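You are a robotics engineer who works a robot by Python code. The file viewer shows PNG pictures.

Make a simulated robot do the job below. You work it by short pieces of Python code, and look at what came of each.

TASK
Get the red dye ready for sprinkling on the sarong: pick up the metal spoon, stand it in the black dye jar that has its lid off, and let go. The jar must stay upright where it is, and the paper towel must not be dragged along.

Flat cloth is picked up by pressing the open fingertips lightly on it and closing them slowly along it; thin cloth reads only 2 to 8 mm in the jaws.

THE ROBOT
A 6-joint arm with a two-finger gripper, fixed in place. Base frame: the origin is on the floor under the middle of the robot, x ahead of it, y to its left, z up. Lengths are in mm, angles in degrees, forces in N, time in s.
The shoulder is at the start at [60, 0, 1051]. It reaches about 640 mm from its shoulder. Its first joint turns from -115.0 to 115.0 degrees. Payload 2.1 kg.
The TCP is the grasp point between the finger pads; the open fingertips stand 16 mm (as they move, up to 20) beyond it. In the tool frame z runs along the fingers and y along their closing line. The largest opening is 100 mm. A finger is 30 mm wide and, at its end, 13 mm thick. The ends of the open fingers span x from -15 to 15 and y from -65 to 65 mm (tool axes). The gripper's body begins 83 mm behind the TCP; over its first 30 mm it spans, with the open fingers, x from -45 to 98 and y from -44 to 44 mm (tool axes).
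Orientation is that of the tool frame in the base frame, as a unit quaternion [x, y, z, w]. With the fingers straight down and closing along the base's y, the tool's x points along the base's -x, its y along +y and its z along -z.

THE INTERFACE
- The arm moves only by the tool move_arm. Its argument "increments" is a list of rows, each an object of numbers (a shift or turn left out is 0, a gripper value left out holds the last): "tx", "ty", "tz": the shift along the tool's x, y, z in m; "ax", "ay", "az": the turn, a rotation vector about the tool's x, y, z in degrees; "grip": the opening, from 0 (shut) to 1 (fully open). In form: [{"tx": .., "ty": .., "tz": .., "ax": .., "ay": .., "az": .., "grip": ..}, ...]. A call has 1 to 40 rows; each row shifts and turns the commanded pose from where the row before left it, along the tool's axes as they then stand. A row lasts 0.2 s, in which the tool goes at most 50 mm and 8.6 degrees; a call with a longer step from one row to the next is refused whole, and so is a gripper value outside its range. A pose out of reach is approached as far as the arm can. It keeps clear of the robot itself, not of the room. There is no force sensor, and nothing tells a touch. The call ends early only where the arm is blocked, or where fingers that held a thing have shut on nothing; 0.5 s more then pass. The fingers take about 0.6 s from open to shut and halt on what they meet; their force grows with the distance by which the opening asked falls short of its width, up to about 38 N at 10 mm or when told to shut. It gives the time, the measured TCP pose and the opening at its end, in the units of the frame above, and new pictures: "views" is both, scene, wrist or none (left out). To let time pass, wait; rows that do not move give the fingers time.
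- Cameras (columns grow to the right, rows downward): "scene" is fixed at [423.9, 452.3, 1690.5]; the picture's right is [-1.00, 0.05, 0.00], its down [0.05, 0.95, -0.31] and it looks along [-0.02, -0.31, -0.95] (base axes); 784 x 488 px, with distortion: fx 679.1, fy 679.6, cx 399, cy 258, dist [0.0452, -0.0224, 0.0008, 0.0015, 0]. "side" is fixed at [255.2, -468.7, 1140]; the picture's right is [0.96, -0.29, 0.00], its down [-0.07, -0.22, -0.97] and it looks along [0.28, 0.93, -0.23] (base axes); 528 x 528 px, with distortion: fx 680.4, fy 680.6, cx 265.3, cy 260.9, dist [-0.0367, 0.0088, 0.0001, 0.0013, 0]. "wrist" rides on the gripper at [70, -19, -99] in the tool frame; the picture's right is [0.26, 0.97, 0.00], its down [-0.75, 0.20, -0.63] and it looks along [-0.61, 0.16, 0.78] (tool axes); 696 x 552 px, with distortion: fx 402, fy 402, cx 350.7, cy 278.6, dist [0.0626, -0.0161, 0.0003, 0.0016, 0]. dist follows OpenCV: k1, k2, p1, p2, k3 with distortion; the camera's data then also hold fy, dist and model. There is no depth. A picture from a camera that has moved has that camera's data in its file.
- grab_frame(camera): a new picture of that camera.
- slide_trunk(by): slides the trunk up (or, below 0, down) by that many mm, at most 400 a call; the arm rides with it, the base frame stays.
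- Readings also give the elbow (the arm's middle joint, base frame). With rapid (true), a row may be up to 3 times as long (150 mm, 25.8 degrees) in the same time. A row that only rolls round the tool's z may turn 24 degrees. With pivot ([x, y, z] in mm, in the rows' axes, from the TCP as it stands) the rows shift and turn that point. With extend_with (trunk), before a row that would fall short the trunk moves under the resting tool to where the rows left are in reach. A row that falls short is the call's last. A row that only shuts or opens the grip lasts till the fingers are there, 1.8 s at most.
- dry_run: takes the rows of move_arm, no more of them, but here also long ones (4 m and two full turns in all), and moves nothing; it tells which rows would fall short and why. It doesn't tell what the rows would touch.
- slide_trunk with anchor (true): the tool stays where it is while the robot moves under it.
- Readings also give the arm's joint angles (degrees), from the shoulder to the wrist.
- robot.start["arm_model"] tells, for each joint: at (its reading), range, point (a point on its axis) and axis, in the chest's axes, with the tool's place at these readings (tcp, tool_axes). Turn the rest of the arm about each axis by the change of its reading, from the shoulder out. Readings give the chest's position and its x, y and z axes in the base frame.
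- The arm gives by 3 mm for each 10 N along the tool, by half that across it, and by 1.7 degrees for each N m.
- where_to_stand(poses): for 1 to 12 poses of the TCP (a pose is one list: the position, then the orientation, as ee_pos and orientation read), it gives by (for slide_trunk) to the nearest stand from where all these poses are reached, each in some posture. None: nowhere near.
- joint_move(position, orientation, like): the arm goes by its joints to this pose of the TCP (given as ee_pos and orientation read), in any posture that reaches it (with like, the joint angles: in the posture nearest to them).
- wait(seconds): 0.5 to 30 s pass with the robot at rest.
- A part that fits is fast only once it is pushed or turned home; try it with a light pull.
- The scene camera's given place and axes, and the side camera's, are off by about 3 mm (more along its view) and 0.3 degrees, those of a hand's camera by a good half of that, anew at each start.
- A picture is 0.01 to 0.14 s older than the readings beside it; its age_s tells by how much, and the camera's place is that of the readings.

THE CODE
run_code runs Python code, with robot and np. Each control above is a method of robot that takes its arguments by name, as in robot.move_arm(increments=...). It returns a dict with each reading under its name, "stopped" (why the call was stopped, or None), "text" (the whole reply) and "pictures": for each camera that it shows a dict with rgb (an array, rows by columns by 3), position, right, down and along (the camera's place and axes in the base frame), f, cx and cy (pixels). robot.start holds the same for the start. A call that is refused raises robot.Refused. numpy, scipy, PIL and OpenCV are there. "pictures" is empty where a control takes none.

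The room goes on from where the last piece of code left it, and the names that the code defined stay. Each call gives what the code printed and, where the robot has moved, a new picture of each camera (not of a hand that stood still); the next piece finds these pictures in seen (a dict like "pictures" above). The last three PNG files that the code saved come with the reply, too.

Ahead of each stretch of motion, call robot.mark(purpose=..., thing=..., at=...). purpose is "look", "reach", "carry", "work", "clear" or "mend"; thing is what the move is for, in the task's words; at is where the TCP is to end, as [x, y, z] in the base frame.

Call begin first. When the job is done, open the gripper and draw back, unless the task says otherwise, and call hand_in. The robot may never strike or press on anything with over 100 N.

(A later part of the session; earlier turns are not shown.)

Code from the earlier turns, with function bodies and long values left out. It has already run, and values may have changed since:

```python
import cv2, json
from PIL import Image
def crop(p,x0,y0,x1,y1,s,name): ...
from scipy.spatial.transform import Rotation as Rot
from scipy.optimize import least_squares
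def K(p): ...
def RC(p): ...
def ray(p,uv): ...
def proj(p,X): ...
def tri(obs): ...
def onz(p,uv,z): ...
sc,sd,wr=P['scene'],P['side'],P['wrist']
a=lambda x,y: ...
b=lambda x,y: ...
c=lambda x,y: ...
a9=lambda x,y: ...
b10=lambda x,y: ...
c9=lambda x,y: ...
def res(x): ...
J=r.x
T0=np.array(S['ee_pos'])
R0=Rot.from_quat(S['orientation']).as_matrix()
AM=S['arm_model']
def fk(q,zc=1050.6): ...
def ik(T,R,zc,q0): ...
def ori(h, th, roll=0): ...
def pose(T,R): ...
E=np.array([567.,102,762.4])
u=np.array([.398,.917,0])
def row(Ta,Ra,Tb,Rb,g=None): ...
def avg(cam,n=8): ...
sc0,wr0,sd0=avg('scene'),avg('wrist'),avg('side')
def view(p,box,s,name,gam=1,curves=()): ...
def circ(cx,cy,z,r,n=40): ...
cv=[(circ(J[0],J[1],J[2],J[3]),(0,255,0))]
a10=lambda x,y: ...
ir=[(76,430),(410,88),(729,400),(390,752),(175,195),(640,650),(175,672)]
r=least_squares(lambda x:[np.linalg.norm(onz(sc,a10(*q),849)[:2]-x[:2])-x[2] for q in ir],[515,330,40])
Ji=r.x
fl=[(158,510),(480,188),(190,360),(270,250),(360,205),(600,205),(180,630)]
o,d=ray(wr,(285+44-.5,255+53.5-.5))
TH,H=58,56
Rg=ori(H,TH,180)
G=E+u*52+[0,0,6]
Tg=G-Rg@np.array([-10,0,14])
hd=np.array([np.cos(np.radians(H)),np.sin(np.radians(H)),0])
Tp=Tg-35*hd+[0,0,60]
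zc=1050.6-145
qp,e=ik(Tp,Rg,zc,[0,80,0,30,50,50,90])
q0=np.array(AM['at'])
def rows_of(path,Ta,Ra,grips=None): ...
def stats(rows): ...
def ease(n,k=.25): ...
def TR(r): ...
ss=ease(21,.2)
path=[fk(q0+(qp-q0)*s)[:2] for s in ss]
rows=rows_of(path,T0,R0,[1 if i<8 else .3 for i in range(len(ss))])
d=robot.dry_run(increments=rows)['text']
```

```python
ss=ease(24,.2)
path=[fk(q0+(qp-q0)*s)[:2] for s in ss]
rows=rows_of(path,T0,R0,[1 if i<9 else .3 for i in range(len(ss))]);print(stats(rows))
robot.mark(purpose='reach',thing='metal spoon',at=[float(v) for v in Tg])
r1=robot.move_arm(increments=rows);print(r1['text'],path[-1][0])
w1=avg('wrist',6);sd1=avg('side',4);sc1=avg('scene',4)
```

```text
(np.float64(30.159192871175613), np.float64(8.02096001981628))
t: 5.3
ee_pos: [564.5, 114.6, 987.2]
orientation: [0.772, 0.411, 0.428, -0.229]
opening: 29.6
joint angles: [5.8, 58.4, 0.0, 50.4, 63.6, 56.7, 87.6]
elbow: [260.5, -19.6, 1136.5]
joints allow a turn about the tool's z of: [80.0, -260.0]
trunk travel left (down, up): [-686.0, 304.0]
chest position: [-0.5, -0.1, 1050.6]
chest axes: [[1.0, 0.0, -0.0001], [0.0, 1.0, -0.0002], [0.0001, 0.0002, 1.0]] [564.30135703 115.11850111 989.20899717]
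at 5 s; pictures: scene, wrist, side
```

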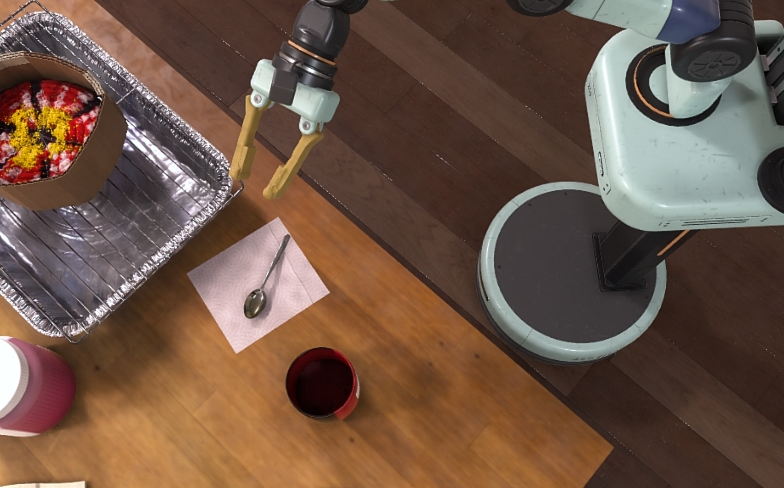

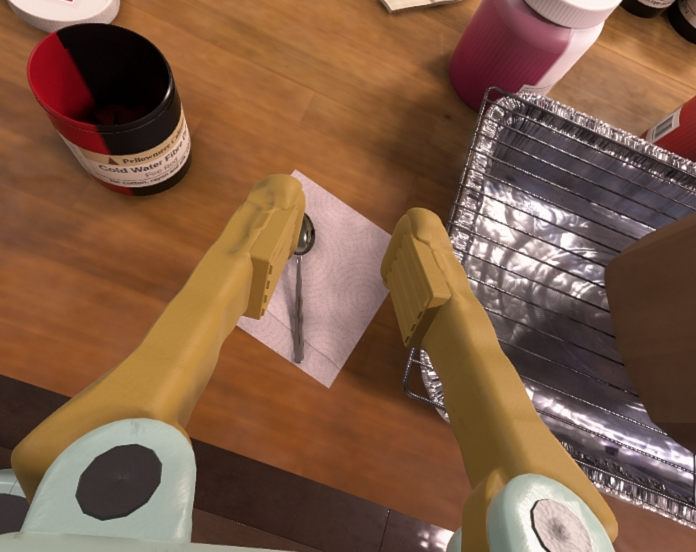

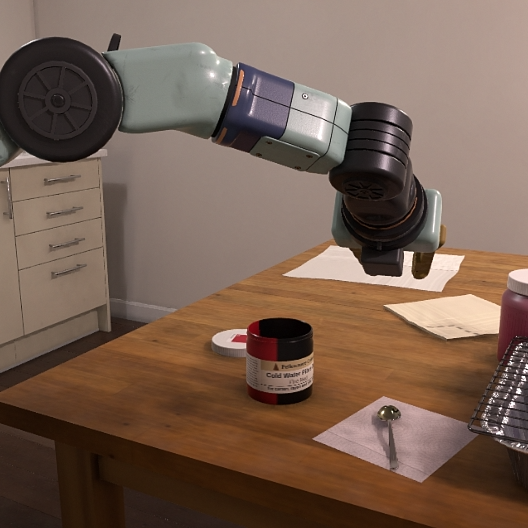

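```python
print('rack corner',tri([(sc1,(243,187)),(w1,(404,392))]),'far',tri([(sc1,(74,342)),(w1,(488,89)),(sd1,(468,428))]))
for q in [(0,55,-85),(0,-55,-85),(-45,44,-83),(-45,44,-113),(0,44,-130),(0,30,15),(-45,0,-150),(0,40,-220)]:
    print(q,(Tg+Rg@np.array(q)).round())
view(w1,(15,10,205,205),5,'a.png',.45,[(circ(J[0],J[1],J[2],J[3]),(0,255,0)),(circ(J[0],J[1],780,40.4),(0,255,255)),(circ(J[0],J[1],762,43),(255,255,0))])
view(w1,(230,160,460,400),4,'b.png',1)
view(sc1,(215,80,345,210),7,'c.png',1)
print('A',tri([(sc,a(433,67)),(sd,b(767,731)),(w1,(329,388))]),onz(w1,(329,388),762.4),'C',onz(w1,(295.5,169),762.4))
```

```text
rack corner (array([616.7,  55.2, 829.4]), [1.4, 1.4]) far (array([826.5, 265.8, 754.8]), [38.7, 51.4, 80.9])
(0, 55, -85) [589.  54. 829.]
(0, -55, -85) [498. 115. 829.]
(-45, 44, -83) [568.  42. 790.]
(-45, 44, -113) [554.  20. 806.]
(0, 44, -130) [559.  28. 853.]
(0, 30, 15) [616. 138. 776.]
(-45, 0, -150) [500.  19. 826.]
(0, 40, -220) [513. -33. 901.]
A (array([582.2,  75.1, 762.3]), [2.1, 1.8, 3.1]) [581.46219578  78.13111105 762.4       ] C [637.35144961 274.83484957 762.4       ]
at 5 s; pictures: a.png, b.png, c.png
```

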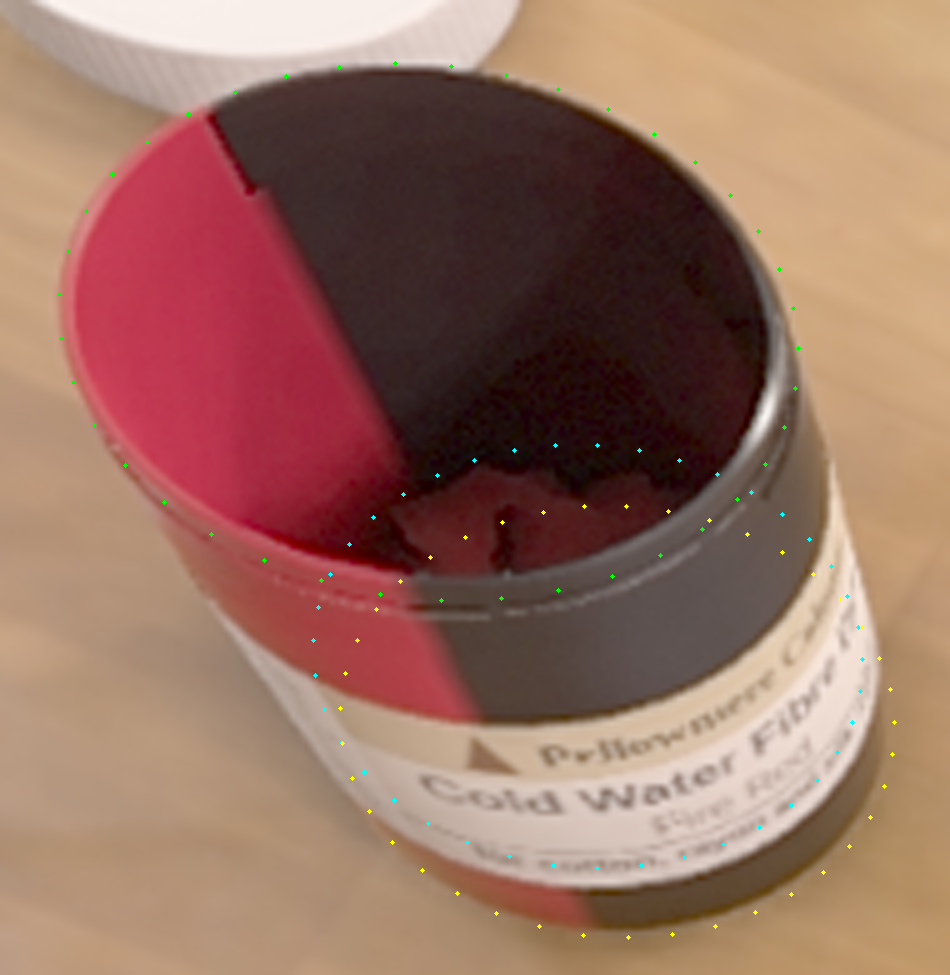

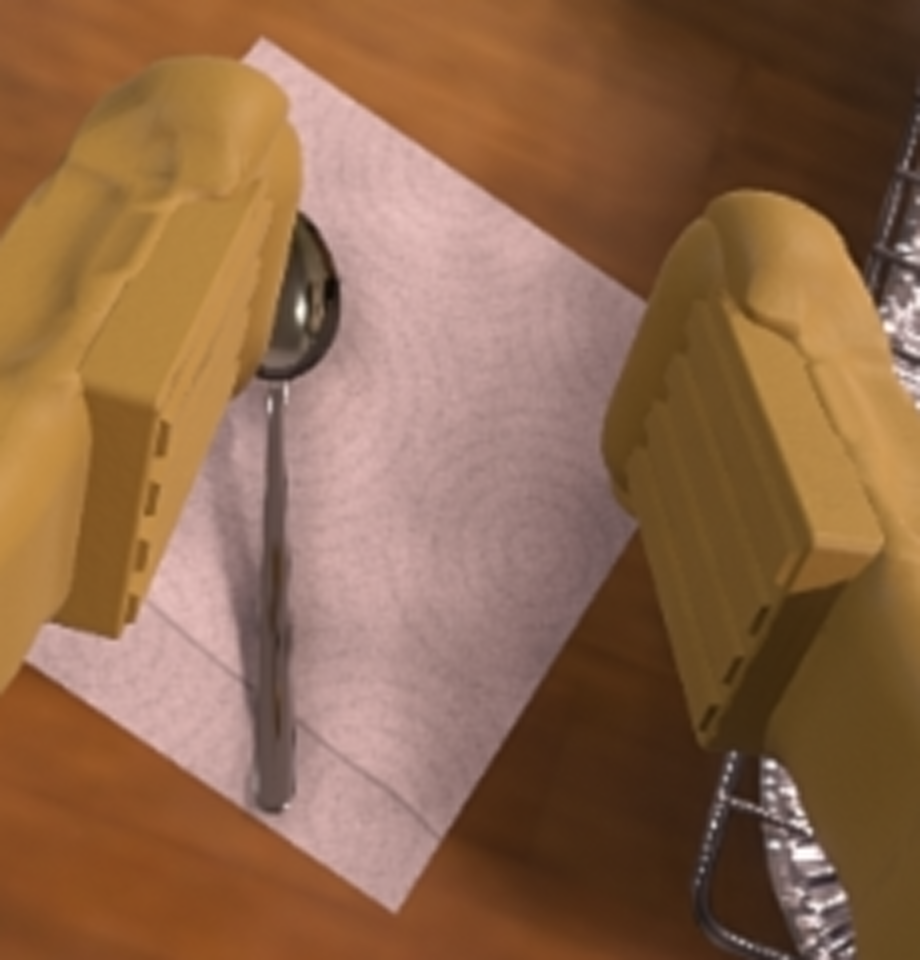

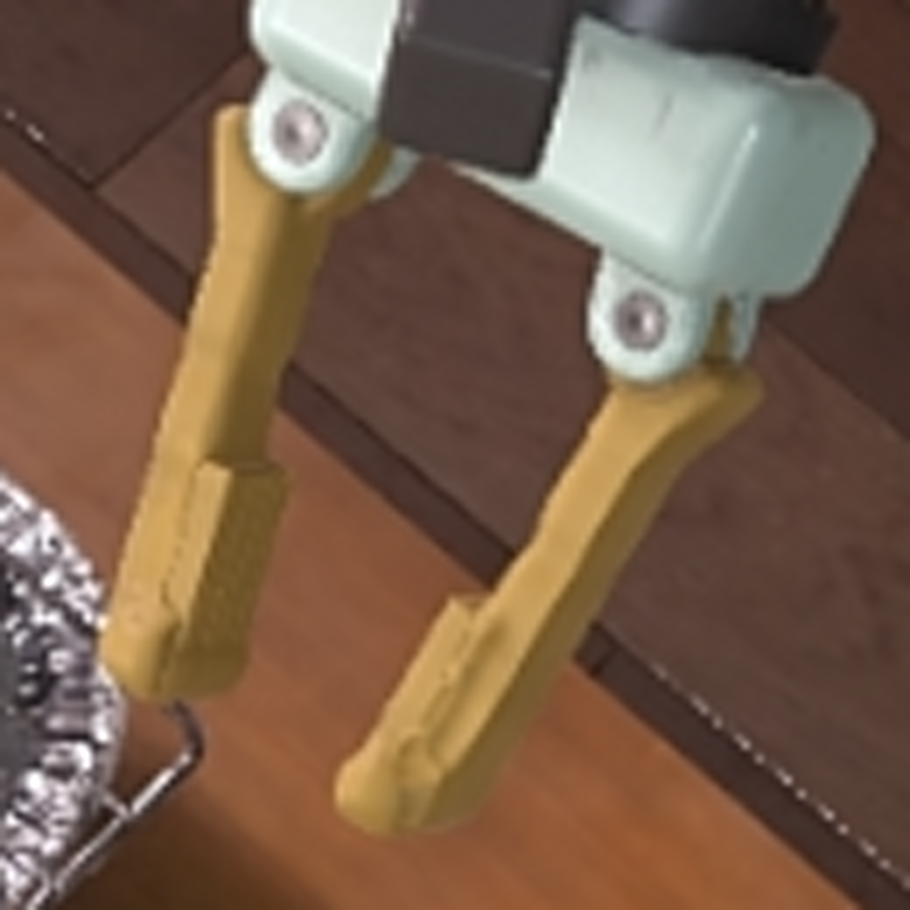

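```python
robot.mark(purpose='reach',thing='metal spoon',at=[float(v) for v in Tg])
r2=robot.slide_trunk(by=-150);print(r2['text'])
w2=avg('wrist',6);sd2=avg('side',4);sc2=avg('scene',4)
view(w2,(200,80,500,440),3,'b.png',1)
view(sd2,(290,330,500,510),5,'c.png',.8)
```

```text
t: 7.7
ee_pos: [564.7, 113.8, 837.4]
orientation: [0.771, 0.41, 0.429, -0.229]
opening: 29.6
joint angles: [5.8, 58.6, 0.0, 49.9, 63.5, 56.8, 87.8]
elbow: [261.5, -17.9, 989.2]
trunk travel left (down, up): [-536.0, 454.0]
chest position: [-0.9, 0.6, 901.6]
chest axes: [[1.0, 0.0, 0.0001], [0.0, 1.0, -0.0001], [-0.0001, 0.0001, 1.0]]
at 8 s; pictures: scene, wrist, side, b.png, c.png
```

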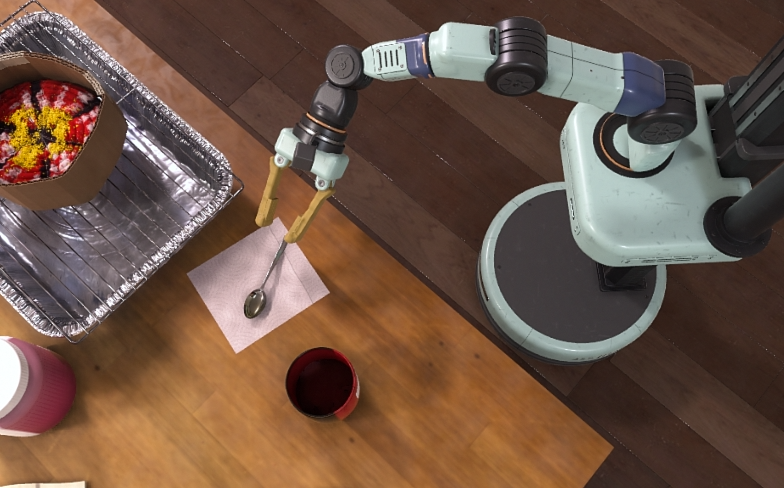

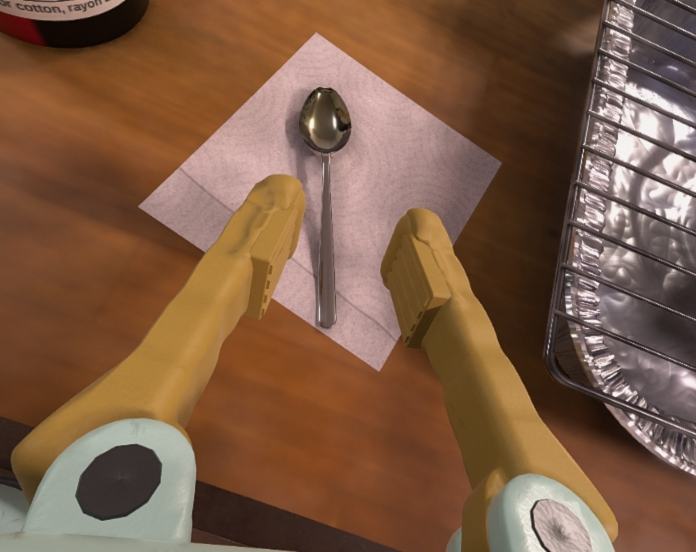

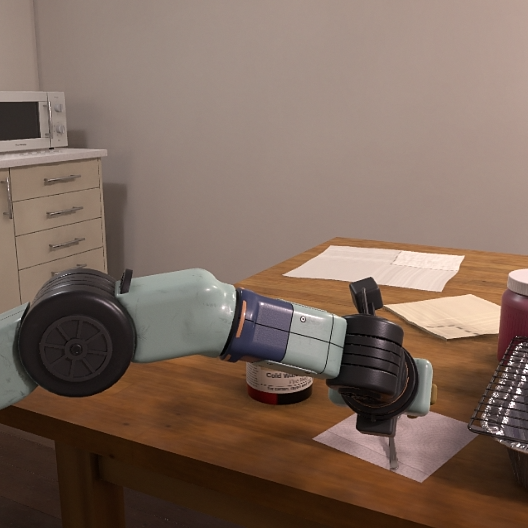

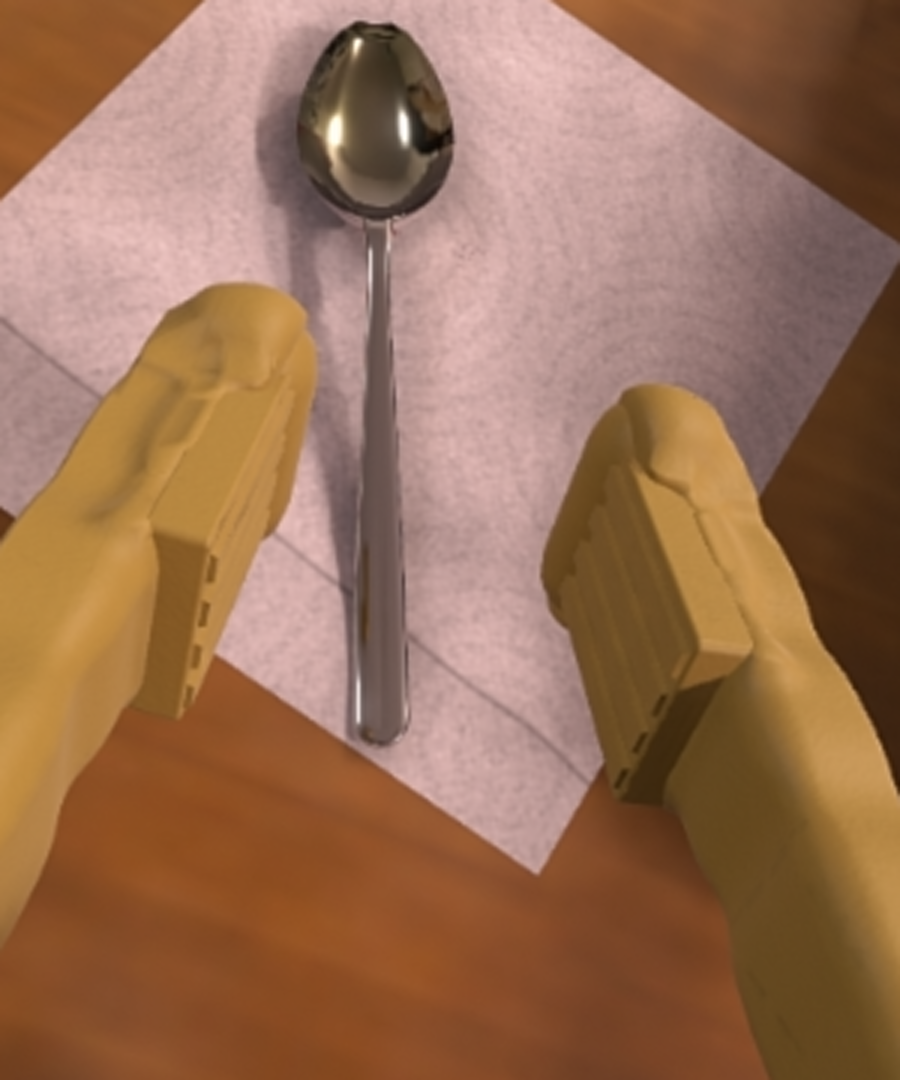

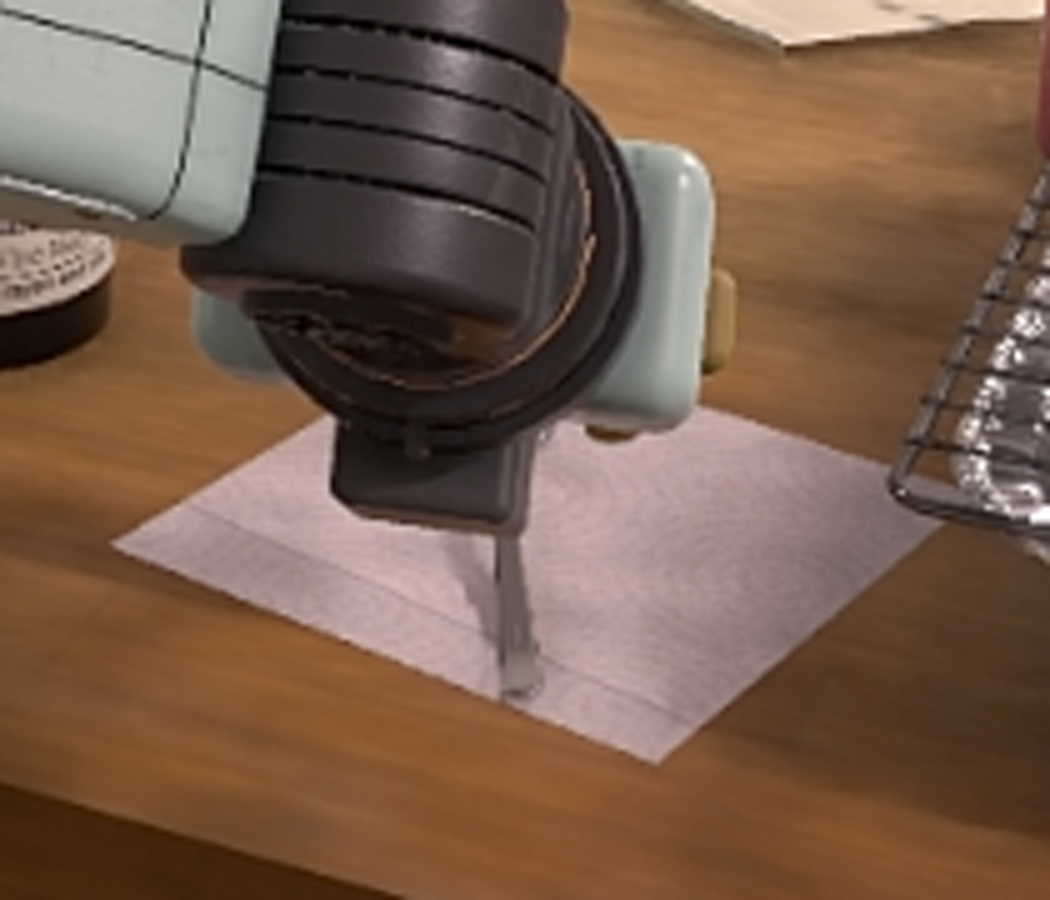

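```python
from scipy.ndimage import map_coordinates,gaussian_filter
C4=np.array([[582.2,75,762.4],[509.6,193.6,762.4],[638.2,274,762.4],[711,155.3,762.4]])
def edgepts(p,C4=C4,w=7):
    f=p['fl'];g=gaussian_filter(f[...,2],.6);out=[]
    for i in range(4):
        A,B=C4[i],C4[(i+1)%4];pts=[]
        for s in np.linspace(.05,.95,30):
            q=proj(p,A+(B-A)*s)[0];t=proj(p,A+(B-A)*(s+.01))[0]-q;t/=np.linalg.norm(t);n=np.array([-t[1],t[0]])
            if n@(proj(p,C4.mean(0))[0]-q)<0:n=-n
            k=np.arange(-w,w+.01,.1);xy=q+k[:,None]*n
            if xy.min()<1 or xy[:,0].max()>f.shape[1]-2 or xy[:,1].max()>f.shape[0]-2:continue
            v=map_coordinates(g,[xy[:,1],xy[:,0]],order=3);dv=np.gradient(v)*10;j=dv.argmax()
            if dv[j]>15 and 5<j<len(k)-5:pts.append(xy[j])
        if len(pts)<6:continue
        X=np.array([onz(p,q,762.4)[:2] for q in pts]);best=None
        for m in range(len(X)):
            for n_ in range(m+3,len(X)):
                t=X[n_]-X[m];t/=np.linalg.norm(t)
                if abs(t@(B-A)[:2])/np.linalg.norm(B-A)<.998:continue
                ok=abs((X-X[m])@[-t[1],t[0]])<.6
                if best is None or ok.sum()>best.sum():best=ok
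        if best is not None and best.sum()>=6:out+=[(i,pts[j]) for j in np.where(best)[0]]
    return out
def pert(p,d):
    q=dict(p);M=RC(p);q['position']=np.array(p['position'])+M.T@d[:3];M=Rot.from_rotvec(np.radians(d[3:])).as_matrix()@M
    q['right'],q['down'],q['along']=M;return q
def ba(views):
    obs=[]
    for p,k in views:
        if 'ed' not in p:p['ed']=edgepts(p)
        e=p['ed'];n=cv2.undistortPoints(np.array([[q for _,q in e]]),K(p),np.array(p['dist'])).reshape(-1,2)
        obs.append((np.array([i for i,_ in e]),np.c_[n,np.ones(len(n))]))
    def f(x):
        C=np.c_[x[:8].reshape(4,2),np.full(4,x[8])];cam=x[9:27].reshape(3,6);pv=x[27:].reshape(-1,6)
        r=[cam[0]/[2,2,3,.2,.2,.2],cam[1]/[2,2,3,.2,.2,.2],cam[2]/[1,1,1.7,.12,.12,.12],(pv/[.4,.4,.4,.08,.08,.08]).ravel()]
        for j,((p,k),(ii,n)) in enumerate(zip(views,obs)):
            q=pert(p,cam[k]+(pv[j] if k==2 else 0));c=(C-q['position'])@RC(q).T;l=np.cross(c,np.roll(c,-1,0));l/=np.linalg.norm(l[:,:2],axis=1)[:,None]
            r.append((l[ii]*n).sum(1)*p['f']/.5)
        return np.concatenate(r)
    r=least_squares(f,np.r_[C4[:,:2].ravel(),762.4,np.zeros(18+6*len(views))]);sig=np.sqrt(np.diag(np.linalg.inv(r.jac.T@r.jac)))
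    print([np.bincount(o[0],minlength=4).tolist() for o in obs],'z',r.x[8].round(2),'+-',sig[8].round(2),'rms',r.fun.std().round(2));print(r.x[:8].round(1));print(r.x[9:].reshape(-1,6).round(2));return r.x
V=[(sc0,0),(sd0,1),(wr0,2),(w1,2),(w2,2)]
x=ba(V);_=ba(V[3:])
for nm,p in(('raw',w2),('adj',pert(w2,x[21:27]+x[-6:]))):
    b3=lambda X,Y:(200+X/3-.5,80+Y/3-.5)
    print(nm,onz(p,b3(381,745),765).round(1),onz(p,b3(380,450),768).round(1),onz(p,b3(378,222),774).round(1),onz(p,b3(373,21),773).round(1))
T2,R2=TR(r2)
def tipm(y,zt=19,r=6.5,hl=8.5):
    t=np.linspace(0,2*np.pi,24);o=[]
    for xx in(-hl,hl):
        c_=np.array([xx,y,zt-r]);d=c_-[70,-19,-99];d/=np.linalg.norm(d);e1=np.cross(d,[0,1,0]);e1/=np.linalg.norm(e1);e2=np.cross(d,e1)
        o.append(c_+r*(np.cos(t)[:,None]*e1+np.sin(t)[:,None]*e2))
    return np.vstack(o)
view(w2,(230,160,460,350),5,'b.png',1,[(T2+tipm(21.3)@R2.T,(255,0,0)),(T2+tipm(-21.3)@R2.T,(255,0,0))])
print(R2.T@(w2['position']-T2))
```

```text
[[30, 30, 30, 30], [30, 30, 27, 28], [17, 30, 30, 23], [21, 0, 24, 21], [22, 30, 30, 14]] z 759.61 +- 1.36 rms 0.21
[583.3  77.3 509.8 196.5 640.2 277.  713.7 157.7]
[[-0.36  0.96 -0.34  0.2   0.05  0.12]
 [-0.63  0.4   1.65 -0.02 -0.03 -0.19]
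 [ 1.33 -0.71 -1.5  -0.04 -0.1   0.01]
 [-0.   -0.   -0.    0.   -0.   -0.  ]
 [-0.   -0.   -0.   -0.   -0.   -0.  ]
 [ 0.05 -0.13  0.02 -0.06 -0.02  0.  ]
 [ 0.05  0.25  0.    0.07 -0.01  0.01]
 [ 0.11 -0.24 -0.1  -0.03 -0.01 -0.01]]
[[21, 0, 24, 21], [22, 30, 30, 14]] z 756.35 +- 2.25 rms 0.17
[582.   77.5 508.2 197.2 639.1 277.9 712.9 158.1]
[[ 0.   -0.    0.    0.    0.    0.  ]
 [-0.   -0.    0.   -0.    0.   -0.  ]
 [ 0.    0.    0.    0.04 -0.01  0.01]
 [ 0.06  0.15 -0.04  0.04 -0.01 -0.  ]
 [-0.06 -0.15  0.04 -0.02  0.01  0.01]]
raw [565.4 106.1 765. ] [585.3 150.8 768. ] [600.8 187.3 774. ] [618.  226.2 773. ]
adj [567.4 106.3 765. ] [587.6 151.6 768. ] [603.3 188.6 774. ] [620.8 228.  773. ]
[ 70.36743148 -19.37873352 -98.66179237]
at 8 s; pictures: b.png
```

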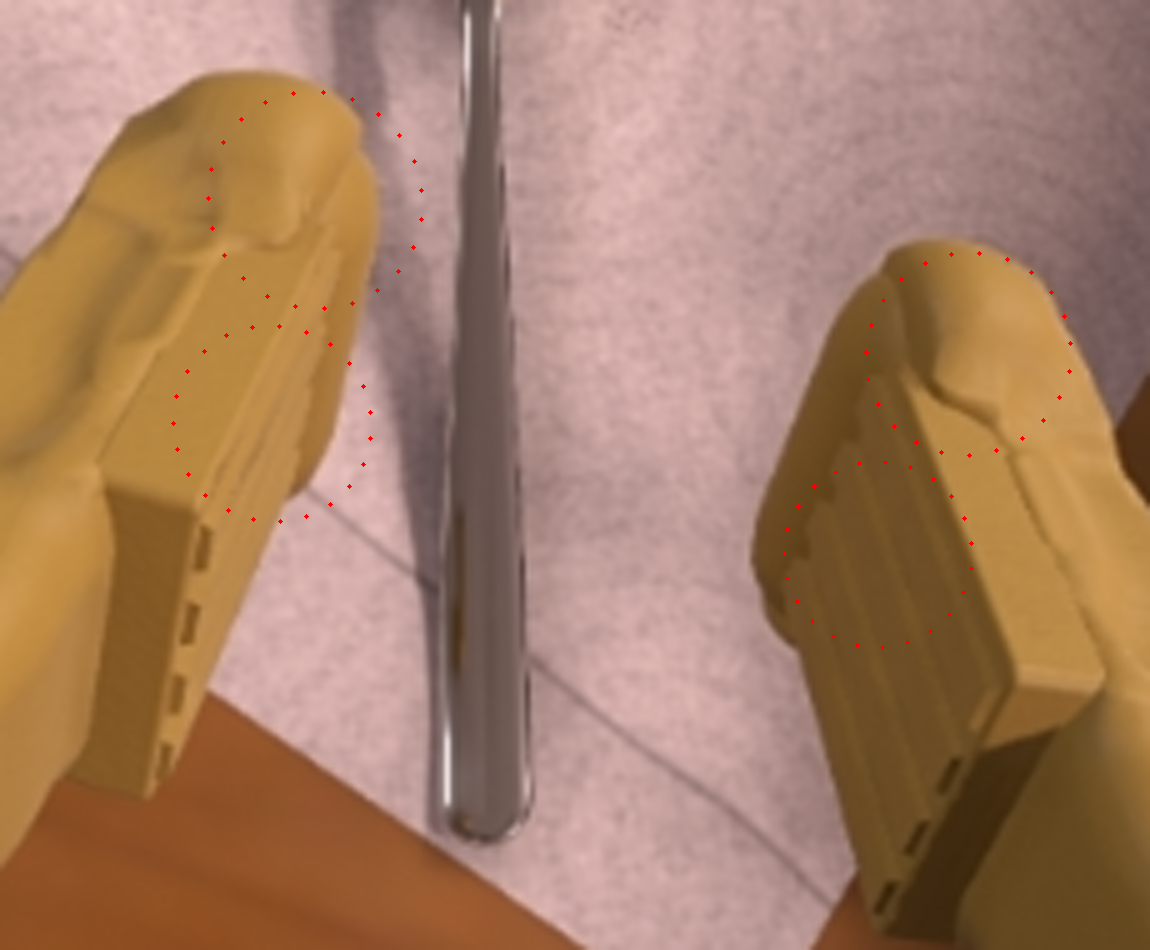

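```python
E=np.array([567.4,106.3,0]);u=np.array([.402,.916,0]);nn=np.array([.916,-.402,0])
wa=pert(wr0,x[21:27]+x[39:45]);wa['fl']=wr0['fl']
cols=[(255,0,0),(0,255,0),(0,0,255),(255,255,0)]
view(wa,(170,275,260,340),12,'a.png',1,[(np.array([E+u*s+[0,0,z] for s in range(20,140,10)]),c_) for z,c_ in zip((760,765,770,775),cols)])
view(sc2,(245,120,360,255),8,'b.png',1)
im=Image.new('RGB',(1200,650))
im.paste(Image.fromarray(w2['rgb']).crop((60,422,180,552)).resize((600,650),Image.BICUBIC),(0,0))
im.paste(Image.fromarray(w2['rgb']).crop((500,422,620,552)).resize((600,650),Image.BICUBIC),(600,0));im.save('c.png')
```

```text
at 8 s; pictures: a.png, b.png, c.png
```

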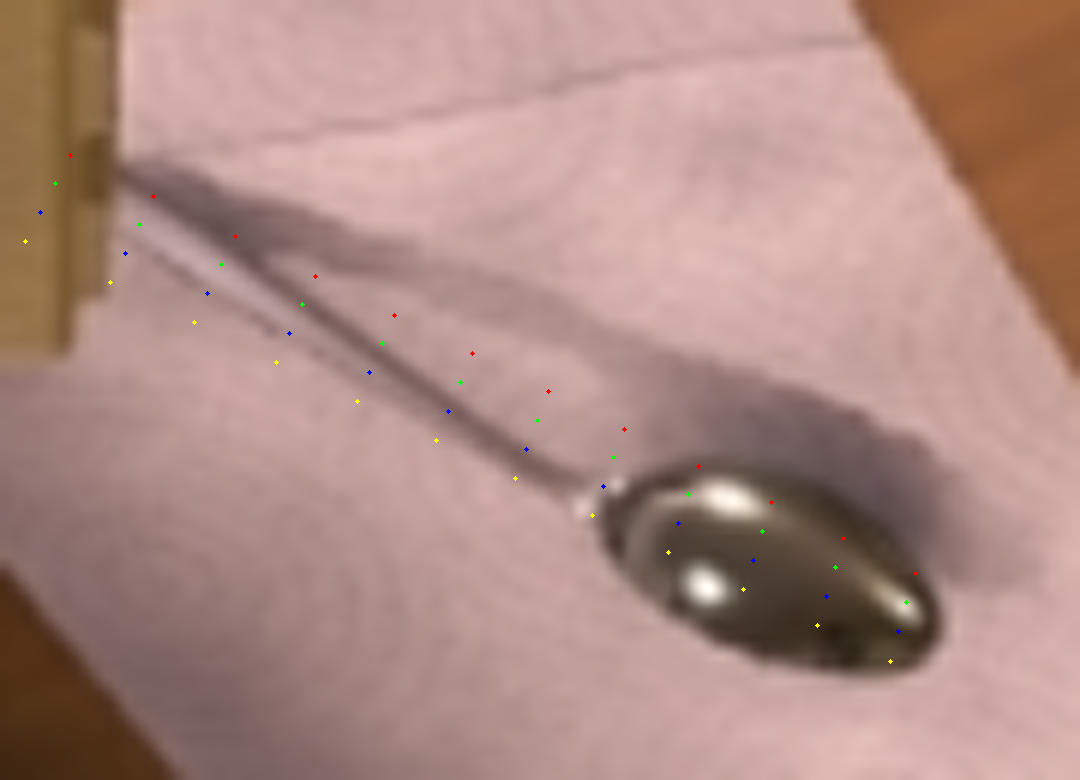

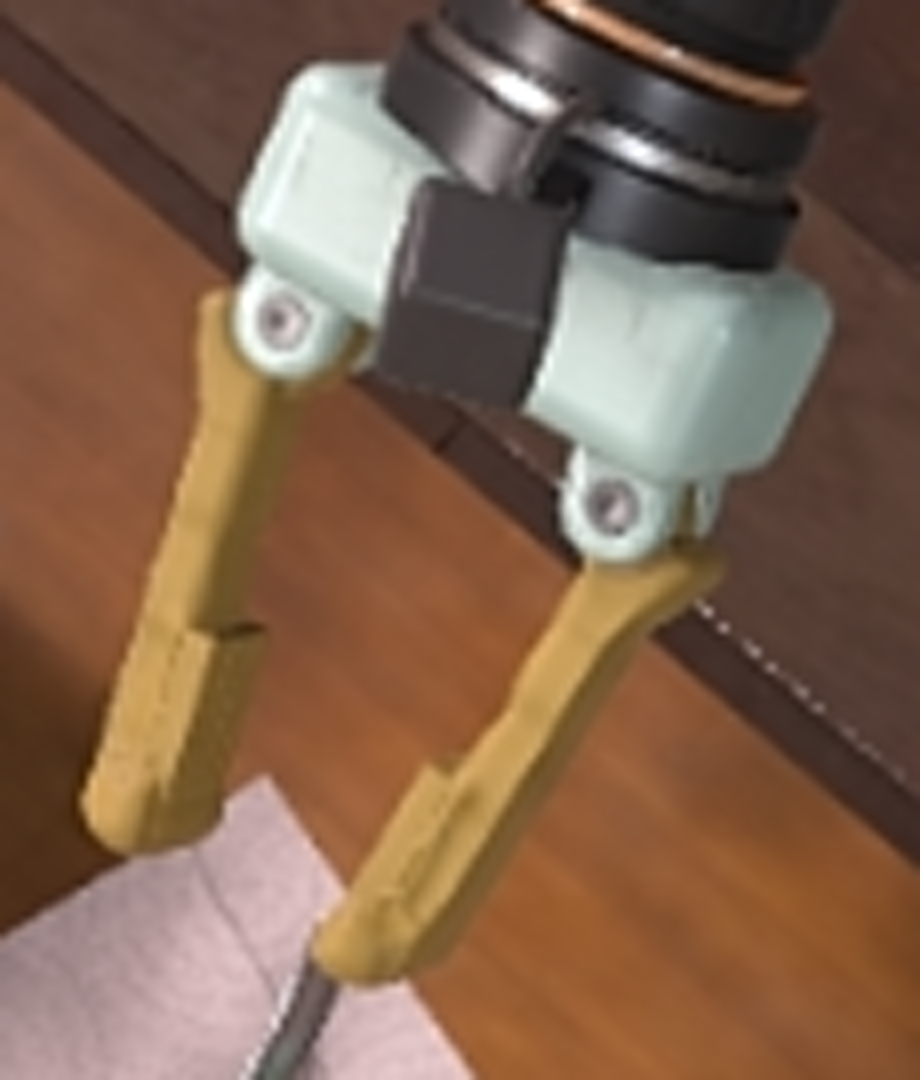

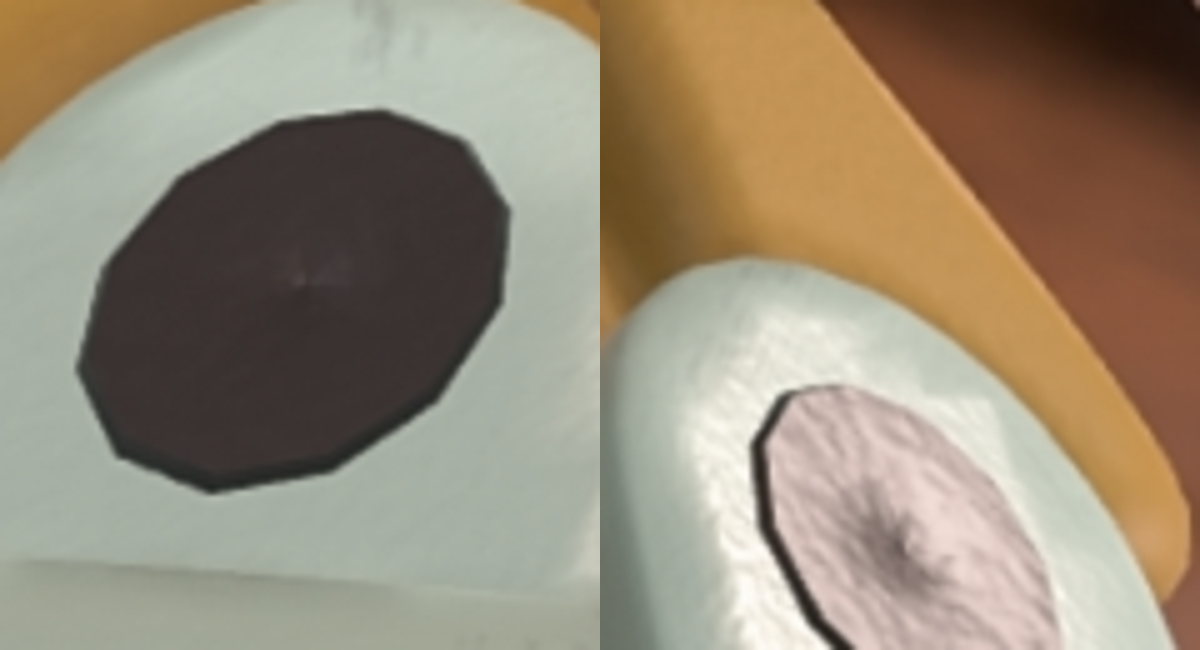

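```python
def cr(x0,y0,s):return lambda X,Y:np.array([x0+X/s-.5,y0+Y/s-.5])
T1,R1=TR(r1)
def camtool(p,T,R):
    q=dict(p);q['position']=R.T@(p['position']-T);q['right'],q['down'],q['along']=RC(p)@R;return q
for p,(T,R) in((wr0,(T0,R0)),(w1,(T1,R1)),(w2,(T2,R2))):
    q=camtool(p,T,R);print(q['position'].round(2),q['right'].round(4),q['along'].round(4))
WT=camtool(w2,T2,R2)
hw=[cr(60,422,5)(305,283),cr(500,422,5)(303,543)]
hs=[(sc1,T1,R1,3,[cr(215,80,7)(640,321),cr(215,80,7)(300,133)]),(sc2,T2,R2,4,[cr(245,120,8)(612,507),cr(245,120,8)(283,320)])]
k=cr(230,160,5);kl=cr(90,135,5);kr=cr(455,215,5)
pads=[[k(192,512),k(147,797),k(1015,690),k(885,932)],[kl(420,537),kl(425,847),kr(273,490),kr(103,722)]]
def ba2(views):
    obs=[]
    for p,k in views:
        if 'ed' not in p:p['ed']=edgepts(p)
        e=p['ed'];n=cv2.undistortPoints(np.array([[q for _,q in e]]),K(p),np.array(p['dist'])).reshape(-1,2)
        obs.append((np.array([i for i,_ in e]),np.c_[n,np.ones(len(n))]))
    def f(X):
        g=X[-7:];x=X[:-7]
        C=np.c_[x[:8].reshape(4,2),np.full(4,x[8])];cam=x[9:27].reshape(3,6);pv=x[27:].reshape(-1,6)
        r=[cam[0]/[2,2,3,.2,.2,.2],cam[1]/[2,2,3,.2,.2,.2],cam[2]/[1.3,1.3,2,.12,.12,.12],(pv/[.4,.4,.4,.08,.08,.08]).ravel()]
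        for j,((p,k),(ii,n)) in enumerate(zip(views,obs)):
            q=pert(p,cam[k]+(pv[j] if k==2 else 0));c=(C-q['position'])@RC(q).T;l=np.cross(c,np.roll(c,-1,0));l/=np.linalg.norm(l[:,:2],axis=1)[:,None]
            r.append((l[ii]*n).sum(1)*p['f']/.5)
        Hh=np.array([[g[0],-g[1],g[2]],[g[0],g[1],g[2]]]);wt=pert(WT,cam[2])
        r.append((proj(wt,Hh)-hw).ravel()/1.5)
        for p,T,R,j,uv in hs:r.append((proj(pert(p,cam[0]),T+Hh@R.T)-uv).ravel()/.5)
        for an,uv in zip(g[5:],pads):
            y=g[1]+g[4]*np.sin(an);z=g[2]+g[4]*np.cos(an)
            r.append((proj(wt,[[g[3],-y,z],[-g[3],-y,z],[g[3],y,z],[-g[3],y,z]])-uv).ravel()/1.)
        return np.concatenate(r)
    r=least_squares(f,np.r_[C4[:,:2].ravel(),762.4,np.zeros(18+6*len(views)),13,30,-72,10,55,-.2,.1]);sig=np.sqrt(np.diag(np.linalg.inv(r.jac.T@r.jac)))
    print([np.bincount(o[0],minlength=4).tolist() for o in obs],'z',r.x[8].round(2),'+-',sig[8].round(2));print(r.x[:8].round(1));print(r.x[9:-7].reshape(-1,6).round(2));print(r.x[-7:].round(2),r.fun[-28:].round(1));return r.x
x2=ba2(V)
wa=pert(w2,x2[21:27]+x2[-13:-7]);zt=x2[8]
pts=[onz(wa,b3(381,745),zt+3),onz(wa,b3(380,450),zt+8),onz(wa,b3(378,222),zt+14),onz(wa,b3(373,21),zt+13)];print(np.round(pts,1))
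view(wa,(230,160,460,350),5,'b.png',1,[(T2+tipm(21.3)@R2.T,(255,0,0)),(T2+tipm(-21.3)@R2.T,(255,0,0))])
```

```text
[ 68.9 -19.3 -98.5] [ 2.590e-01  9.659e-01 -3.000e-04] [-0.6087  0.1635  0.7764]
[ 70.67 -19.65 -98.48] [ 0.2574  0.9663 -0.0013] [-0.6089  0.1633  0.7762]
[ 70.37 -19.38 -98.66] [2.585e-01 9.660e-01 5.000e-04] [-0.6097  0.1627  0.7758]
[[30, 30, 30, 30], [30, 30, 27, 28], [17, 30, 30, 23], [21, 0, 24, 21], [22, 30, 30, 14]] z 758.33 +- 1.14
[584.5  77.3 510.8 196.7 641.5 277.3 715.1 157.8]
[[-1.05  1.96 -0.81  0.17  0.06  0.14]
 [-0.05  0.77  0.74  0.01 -0.04 -0.19]
 [ 2.48 -0.67 -0.46 -0.04 -0.04  0.02]
 [-0.   -0.   -0.    0.    0.   -0.  ]
 [-0.    0.   -0.    0.    0.   -0.  ]
 [-0.05 -0.12  0.   -0.06  0.01  0.  ]
 [ 0.05  0.19 -0.02  0.05 -0.01 -0.  ]
 [ 0.02 -0.33 -0.   -0.02  0.   -0.01]]
[ 12.26  32.03 -73.4    9.96  54.4   -0.2    0.21] [ 0.1 -0.   0.1  0.2  0.2  0.5 -0.8  0.3  0.3 -0.4  0.2 -0.1  0.2  0.2
 -0.7 -0.3 -0.1 -1.2 -0.3  0.   0.4  0.9 -0.1 -0.   0.   0.   0.5  0.4]
[[569.2 106.5 761.3]
 [589.  151.8 766.3]
 [604.8 189.  772.3]
 [622.3 228.6 771.3]]
at 8 s; pictures: b.png
```

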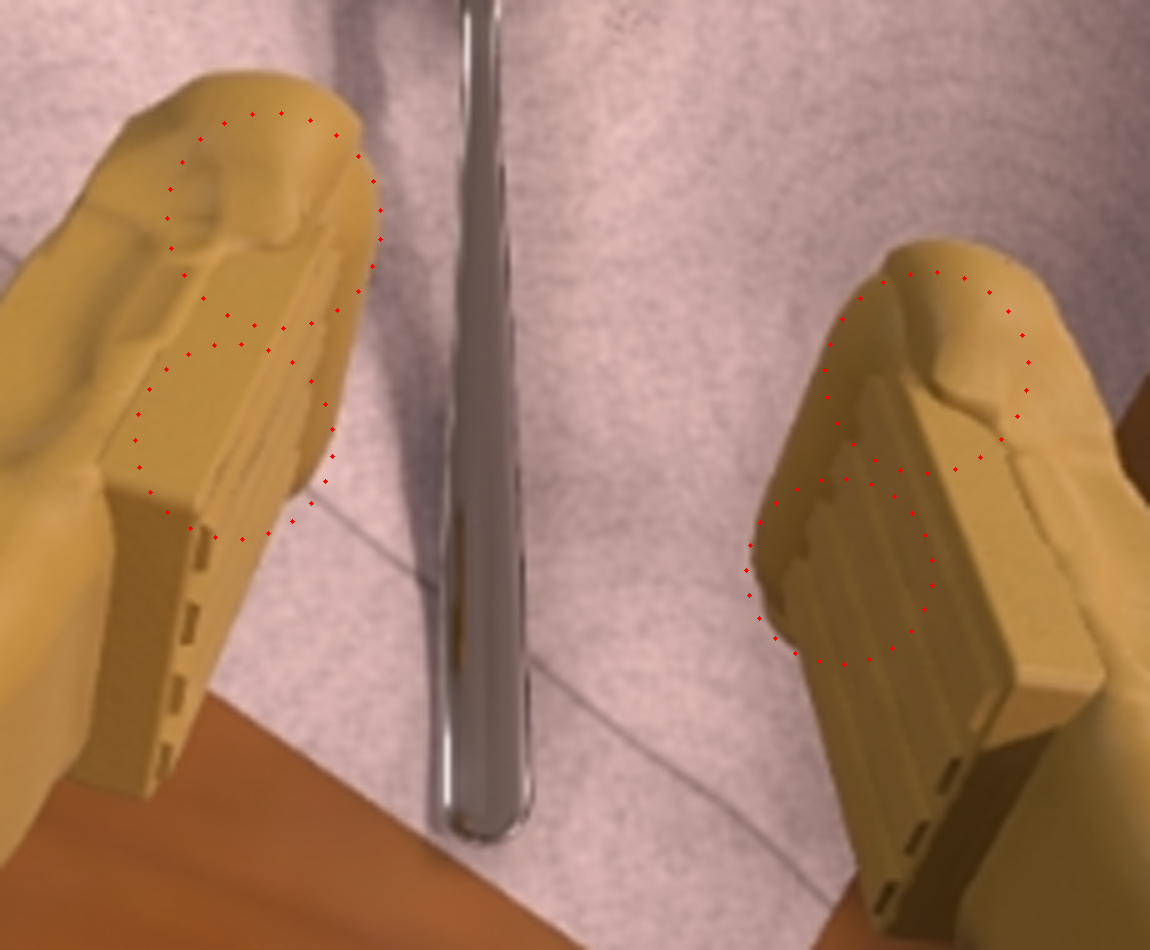

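```python
from scipy.spatial.transform import Slerp
def slerp(Ra,Rb,s):return Ra@Rot.from_rotvec(s*Rot.from_matrix(Ra.T@Rb).as_rotvec()).as_matrix()
Cp=np.array([-9.5,0,11]);Rg=ori(55,60,180);G=np.array([591.5,157.9,767.]);Tg=G-Rg@Cp;print(Tg)
Ta=Tg+[0,0,11]
path=[(T2+(Ta-T2)*np.array([1-(1-s)**1.5,1-(1-s)**1.5,s]),slerp(R2,Rg,s)) for s in ease(6,.35)]
rows=rows_of(path,T2,R2,[.2]*6)
d=robot.dry_run(increments=rows+[row(Ta,Rg,Tg-[0,0,2],Rg)])['text'];print(d)
if 'every row' in d:
    robot.mark(purpose='reach',thing='metal spoon',at=[float(v) for v in Tg])
    r3=robot.move_arm(increments=rows);print(r3['text'],Ta);T3,R3=TR(r3);print(Rot.from_matrix(Rg.T@R3).as_rotvec(degrees=True))
    w3=avg('wrist',6);sd3=avg('side',4);sc3=avg('scene',4)
    view(sc3,(210,170,340,330),6,'b.png',1)
```

```text
[588.76043866 153.98750093 780.72724134]
every row is in reach
t: 9.2
ee_pos: [590.9, 153.7, 791.4]
orientation: [0.769, 0.402, 0.439, -0.233]
opening: 19.6
joint angles: [0.3, 75.6, 0.0, 29.8, 63.3, 52.9, 93.5]
elbow: [280.5, -1.1, 926.2]
joints allow a turn about the tool's z of: [80.0, -260.0]
trunk travel left (down, up): [-536.0, 454.0]
chest position: [-0.6, 0.6, 901.7]
chest axes: [[1.0, 0.0, -0.0002], [0.0, 1.0, -0.0002], [0.0002, 0.0002, 1.0]] [588.76043866 153.98750093 791.72724134]
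[ 0.4791605  -0.39710602  0.07899898]
at 9 s; pictures: scene, wrist, side, b.png
```

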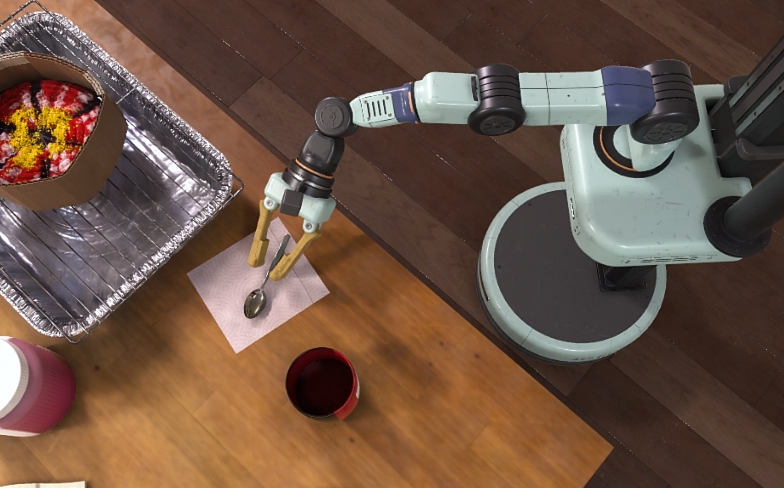

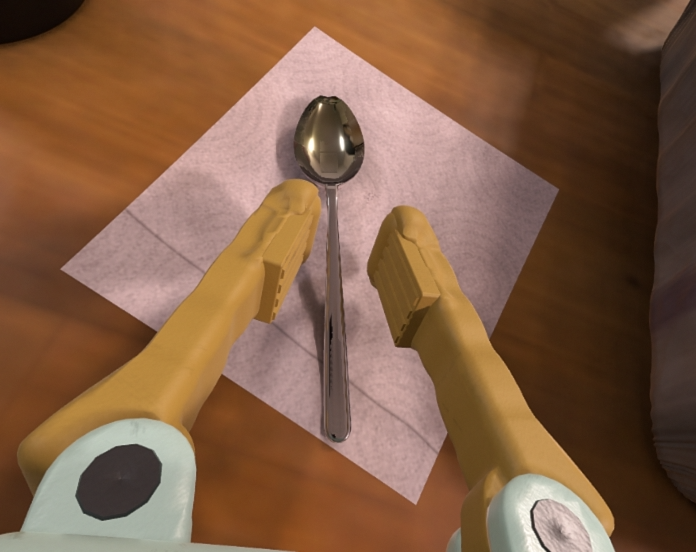

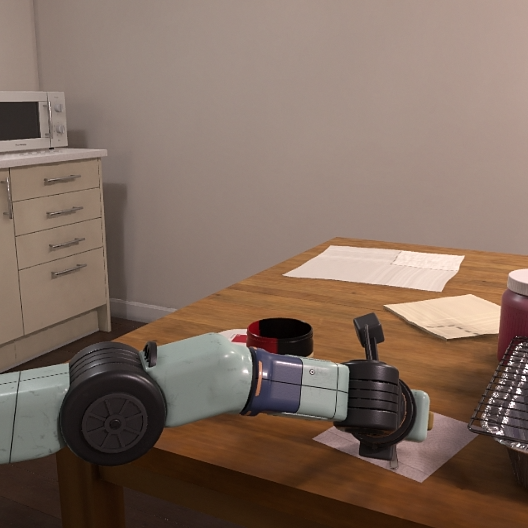

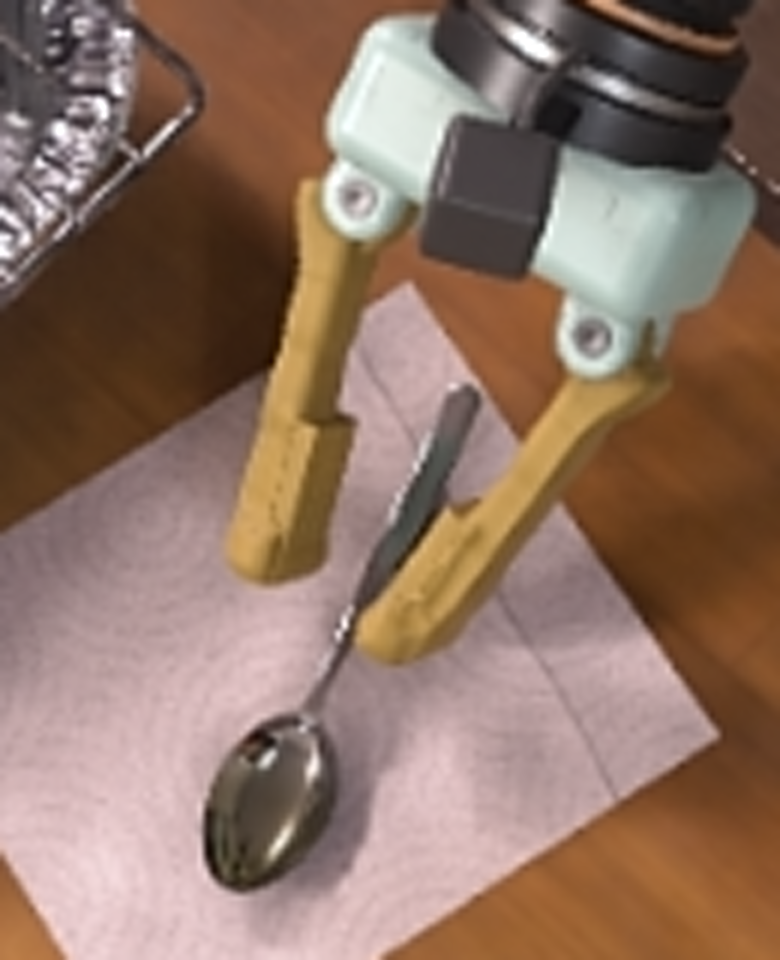

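```python
k=cr(210,170,6);hs.append((sc3,T3,R3,5,[k(592,339),k(356,198)]))
Cn=np.c_[x2[:8].reshape(4,2),np.full(4,x2[8])]
wp=pert(w3,x2[21:27]);w3['ed']=edgepts(wp,Cn,8)
V.append((w3,2));x3=ba2(V)
wa=pert(w3,x3[21:27]+x3[-13:-7]);zt=x3[8]
# tool pose as seen through the camera
wt=pert(WT,x3[21:27]);Rv=RC(wa).T@RC(wt);Tv=wa['position']-Rv@wt['position'];print('tool by vision',Tv.round(1),T3)
hp=np.array([onz(wa,(338.5,441),zt+3),onz(wa,(335,290),zt+8.5),onz(wa,(331.5,185),zt+14),onz(wa,(328,96),zt+13)]);print(hp.round(1));print(((hp-Tv)@Rv).round(1))
for y in(-16.3,16.3):print('low',(Tv+Rv@[-10.5,y,13.5])[2]-5-zt)
print('pinch',Tv+Rv@Cp)
view(wa,(230,160,460,370),5,'b.png',1,[(Tv+tipm(16.3,18.4)@Rv.T,(255,0,0)),(Tv+tipm(-16.3,18.4)@Rv.T,(255,0,0)),(np.array([Tv+Rv@Cp-[0,0,d] for d in(0,5,10)]),(0,255,0))])
```

```text
[[30, 30, 30, 30], [30, 30, 27, 28], [17, 30, 30, 23], [21, 0, 24, 21], [22, 30, 30, 14], [25, 30, 30, 22]] z 758.59 +- 1.04
[584.9  76.9 511.4 196.3 642.1 276.9 715.6 157.3]
[[-0.4   2.07 -0.22  0.16  0.13  0.07]
 [ 0.02  0.66  0.8   0.   -0.09 -0.2 ]
 [ 2.42 -0.37 -0.34 -0.04 -0.06  0.01]
 [-0.    0.   -0.    0.    0.   -0.  ]
 [ 0.    0.   -0.    0.    0.   -0.  ]
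 [-0.19 -0.05  0.03 -0.04  0.05 -0.01]
 [ 0.27  0.13 -0.11  0.02 -0.07 -0.02]
 [ 0.44 -0.53 -0.15 -0.04 -0.05 -0.05]
 [-0.4   0.18  0.26  0.02  0.05  0.07]]
[ 11.86  32.05 -73.48   9.92  54.04  -0.2    0.2 ] [ 0.7  0.7 -0.3  0.6  1.2 -0.2  0.9  0.2 -2.3 -1.2 -2.2 -0.5  0.3  0.3
 -0.6 -0.2  0.  -1.1 -0.3  0.1  0.5  0.8 -0.  -0.1  0.1 -0.1  0.6  0.3]
tool by vision [589.4 154.1 790.8] [590.9 153.7 791.4]
[[570.  106.1 761.6]
 [590.1 152.1 767.1]
 [605.6 188.9 772.6]
 [623.1 227.6 771.6]]
[[-50.6  11.4 -28.9]
 [-21.1   1.9  10.9]
 [  3.3  -6.4  41.9]
 [ 23.5 -14.   78.5]]
low 11.409004140856496
low 11.232080186687995
pinch [592.00495574 157.98431702 777.03946964]
at 9 s; pictures: b.png
```

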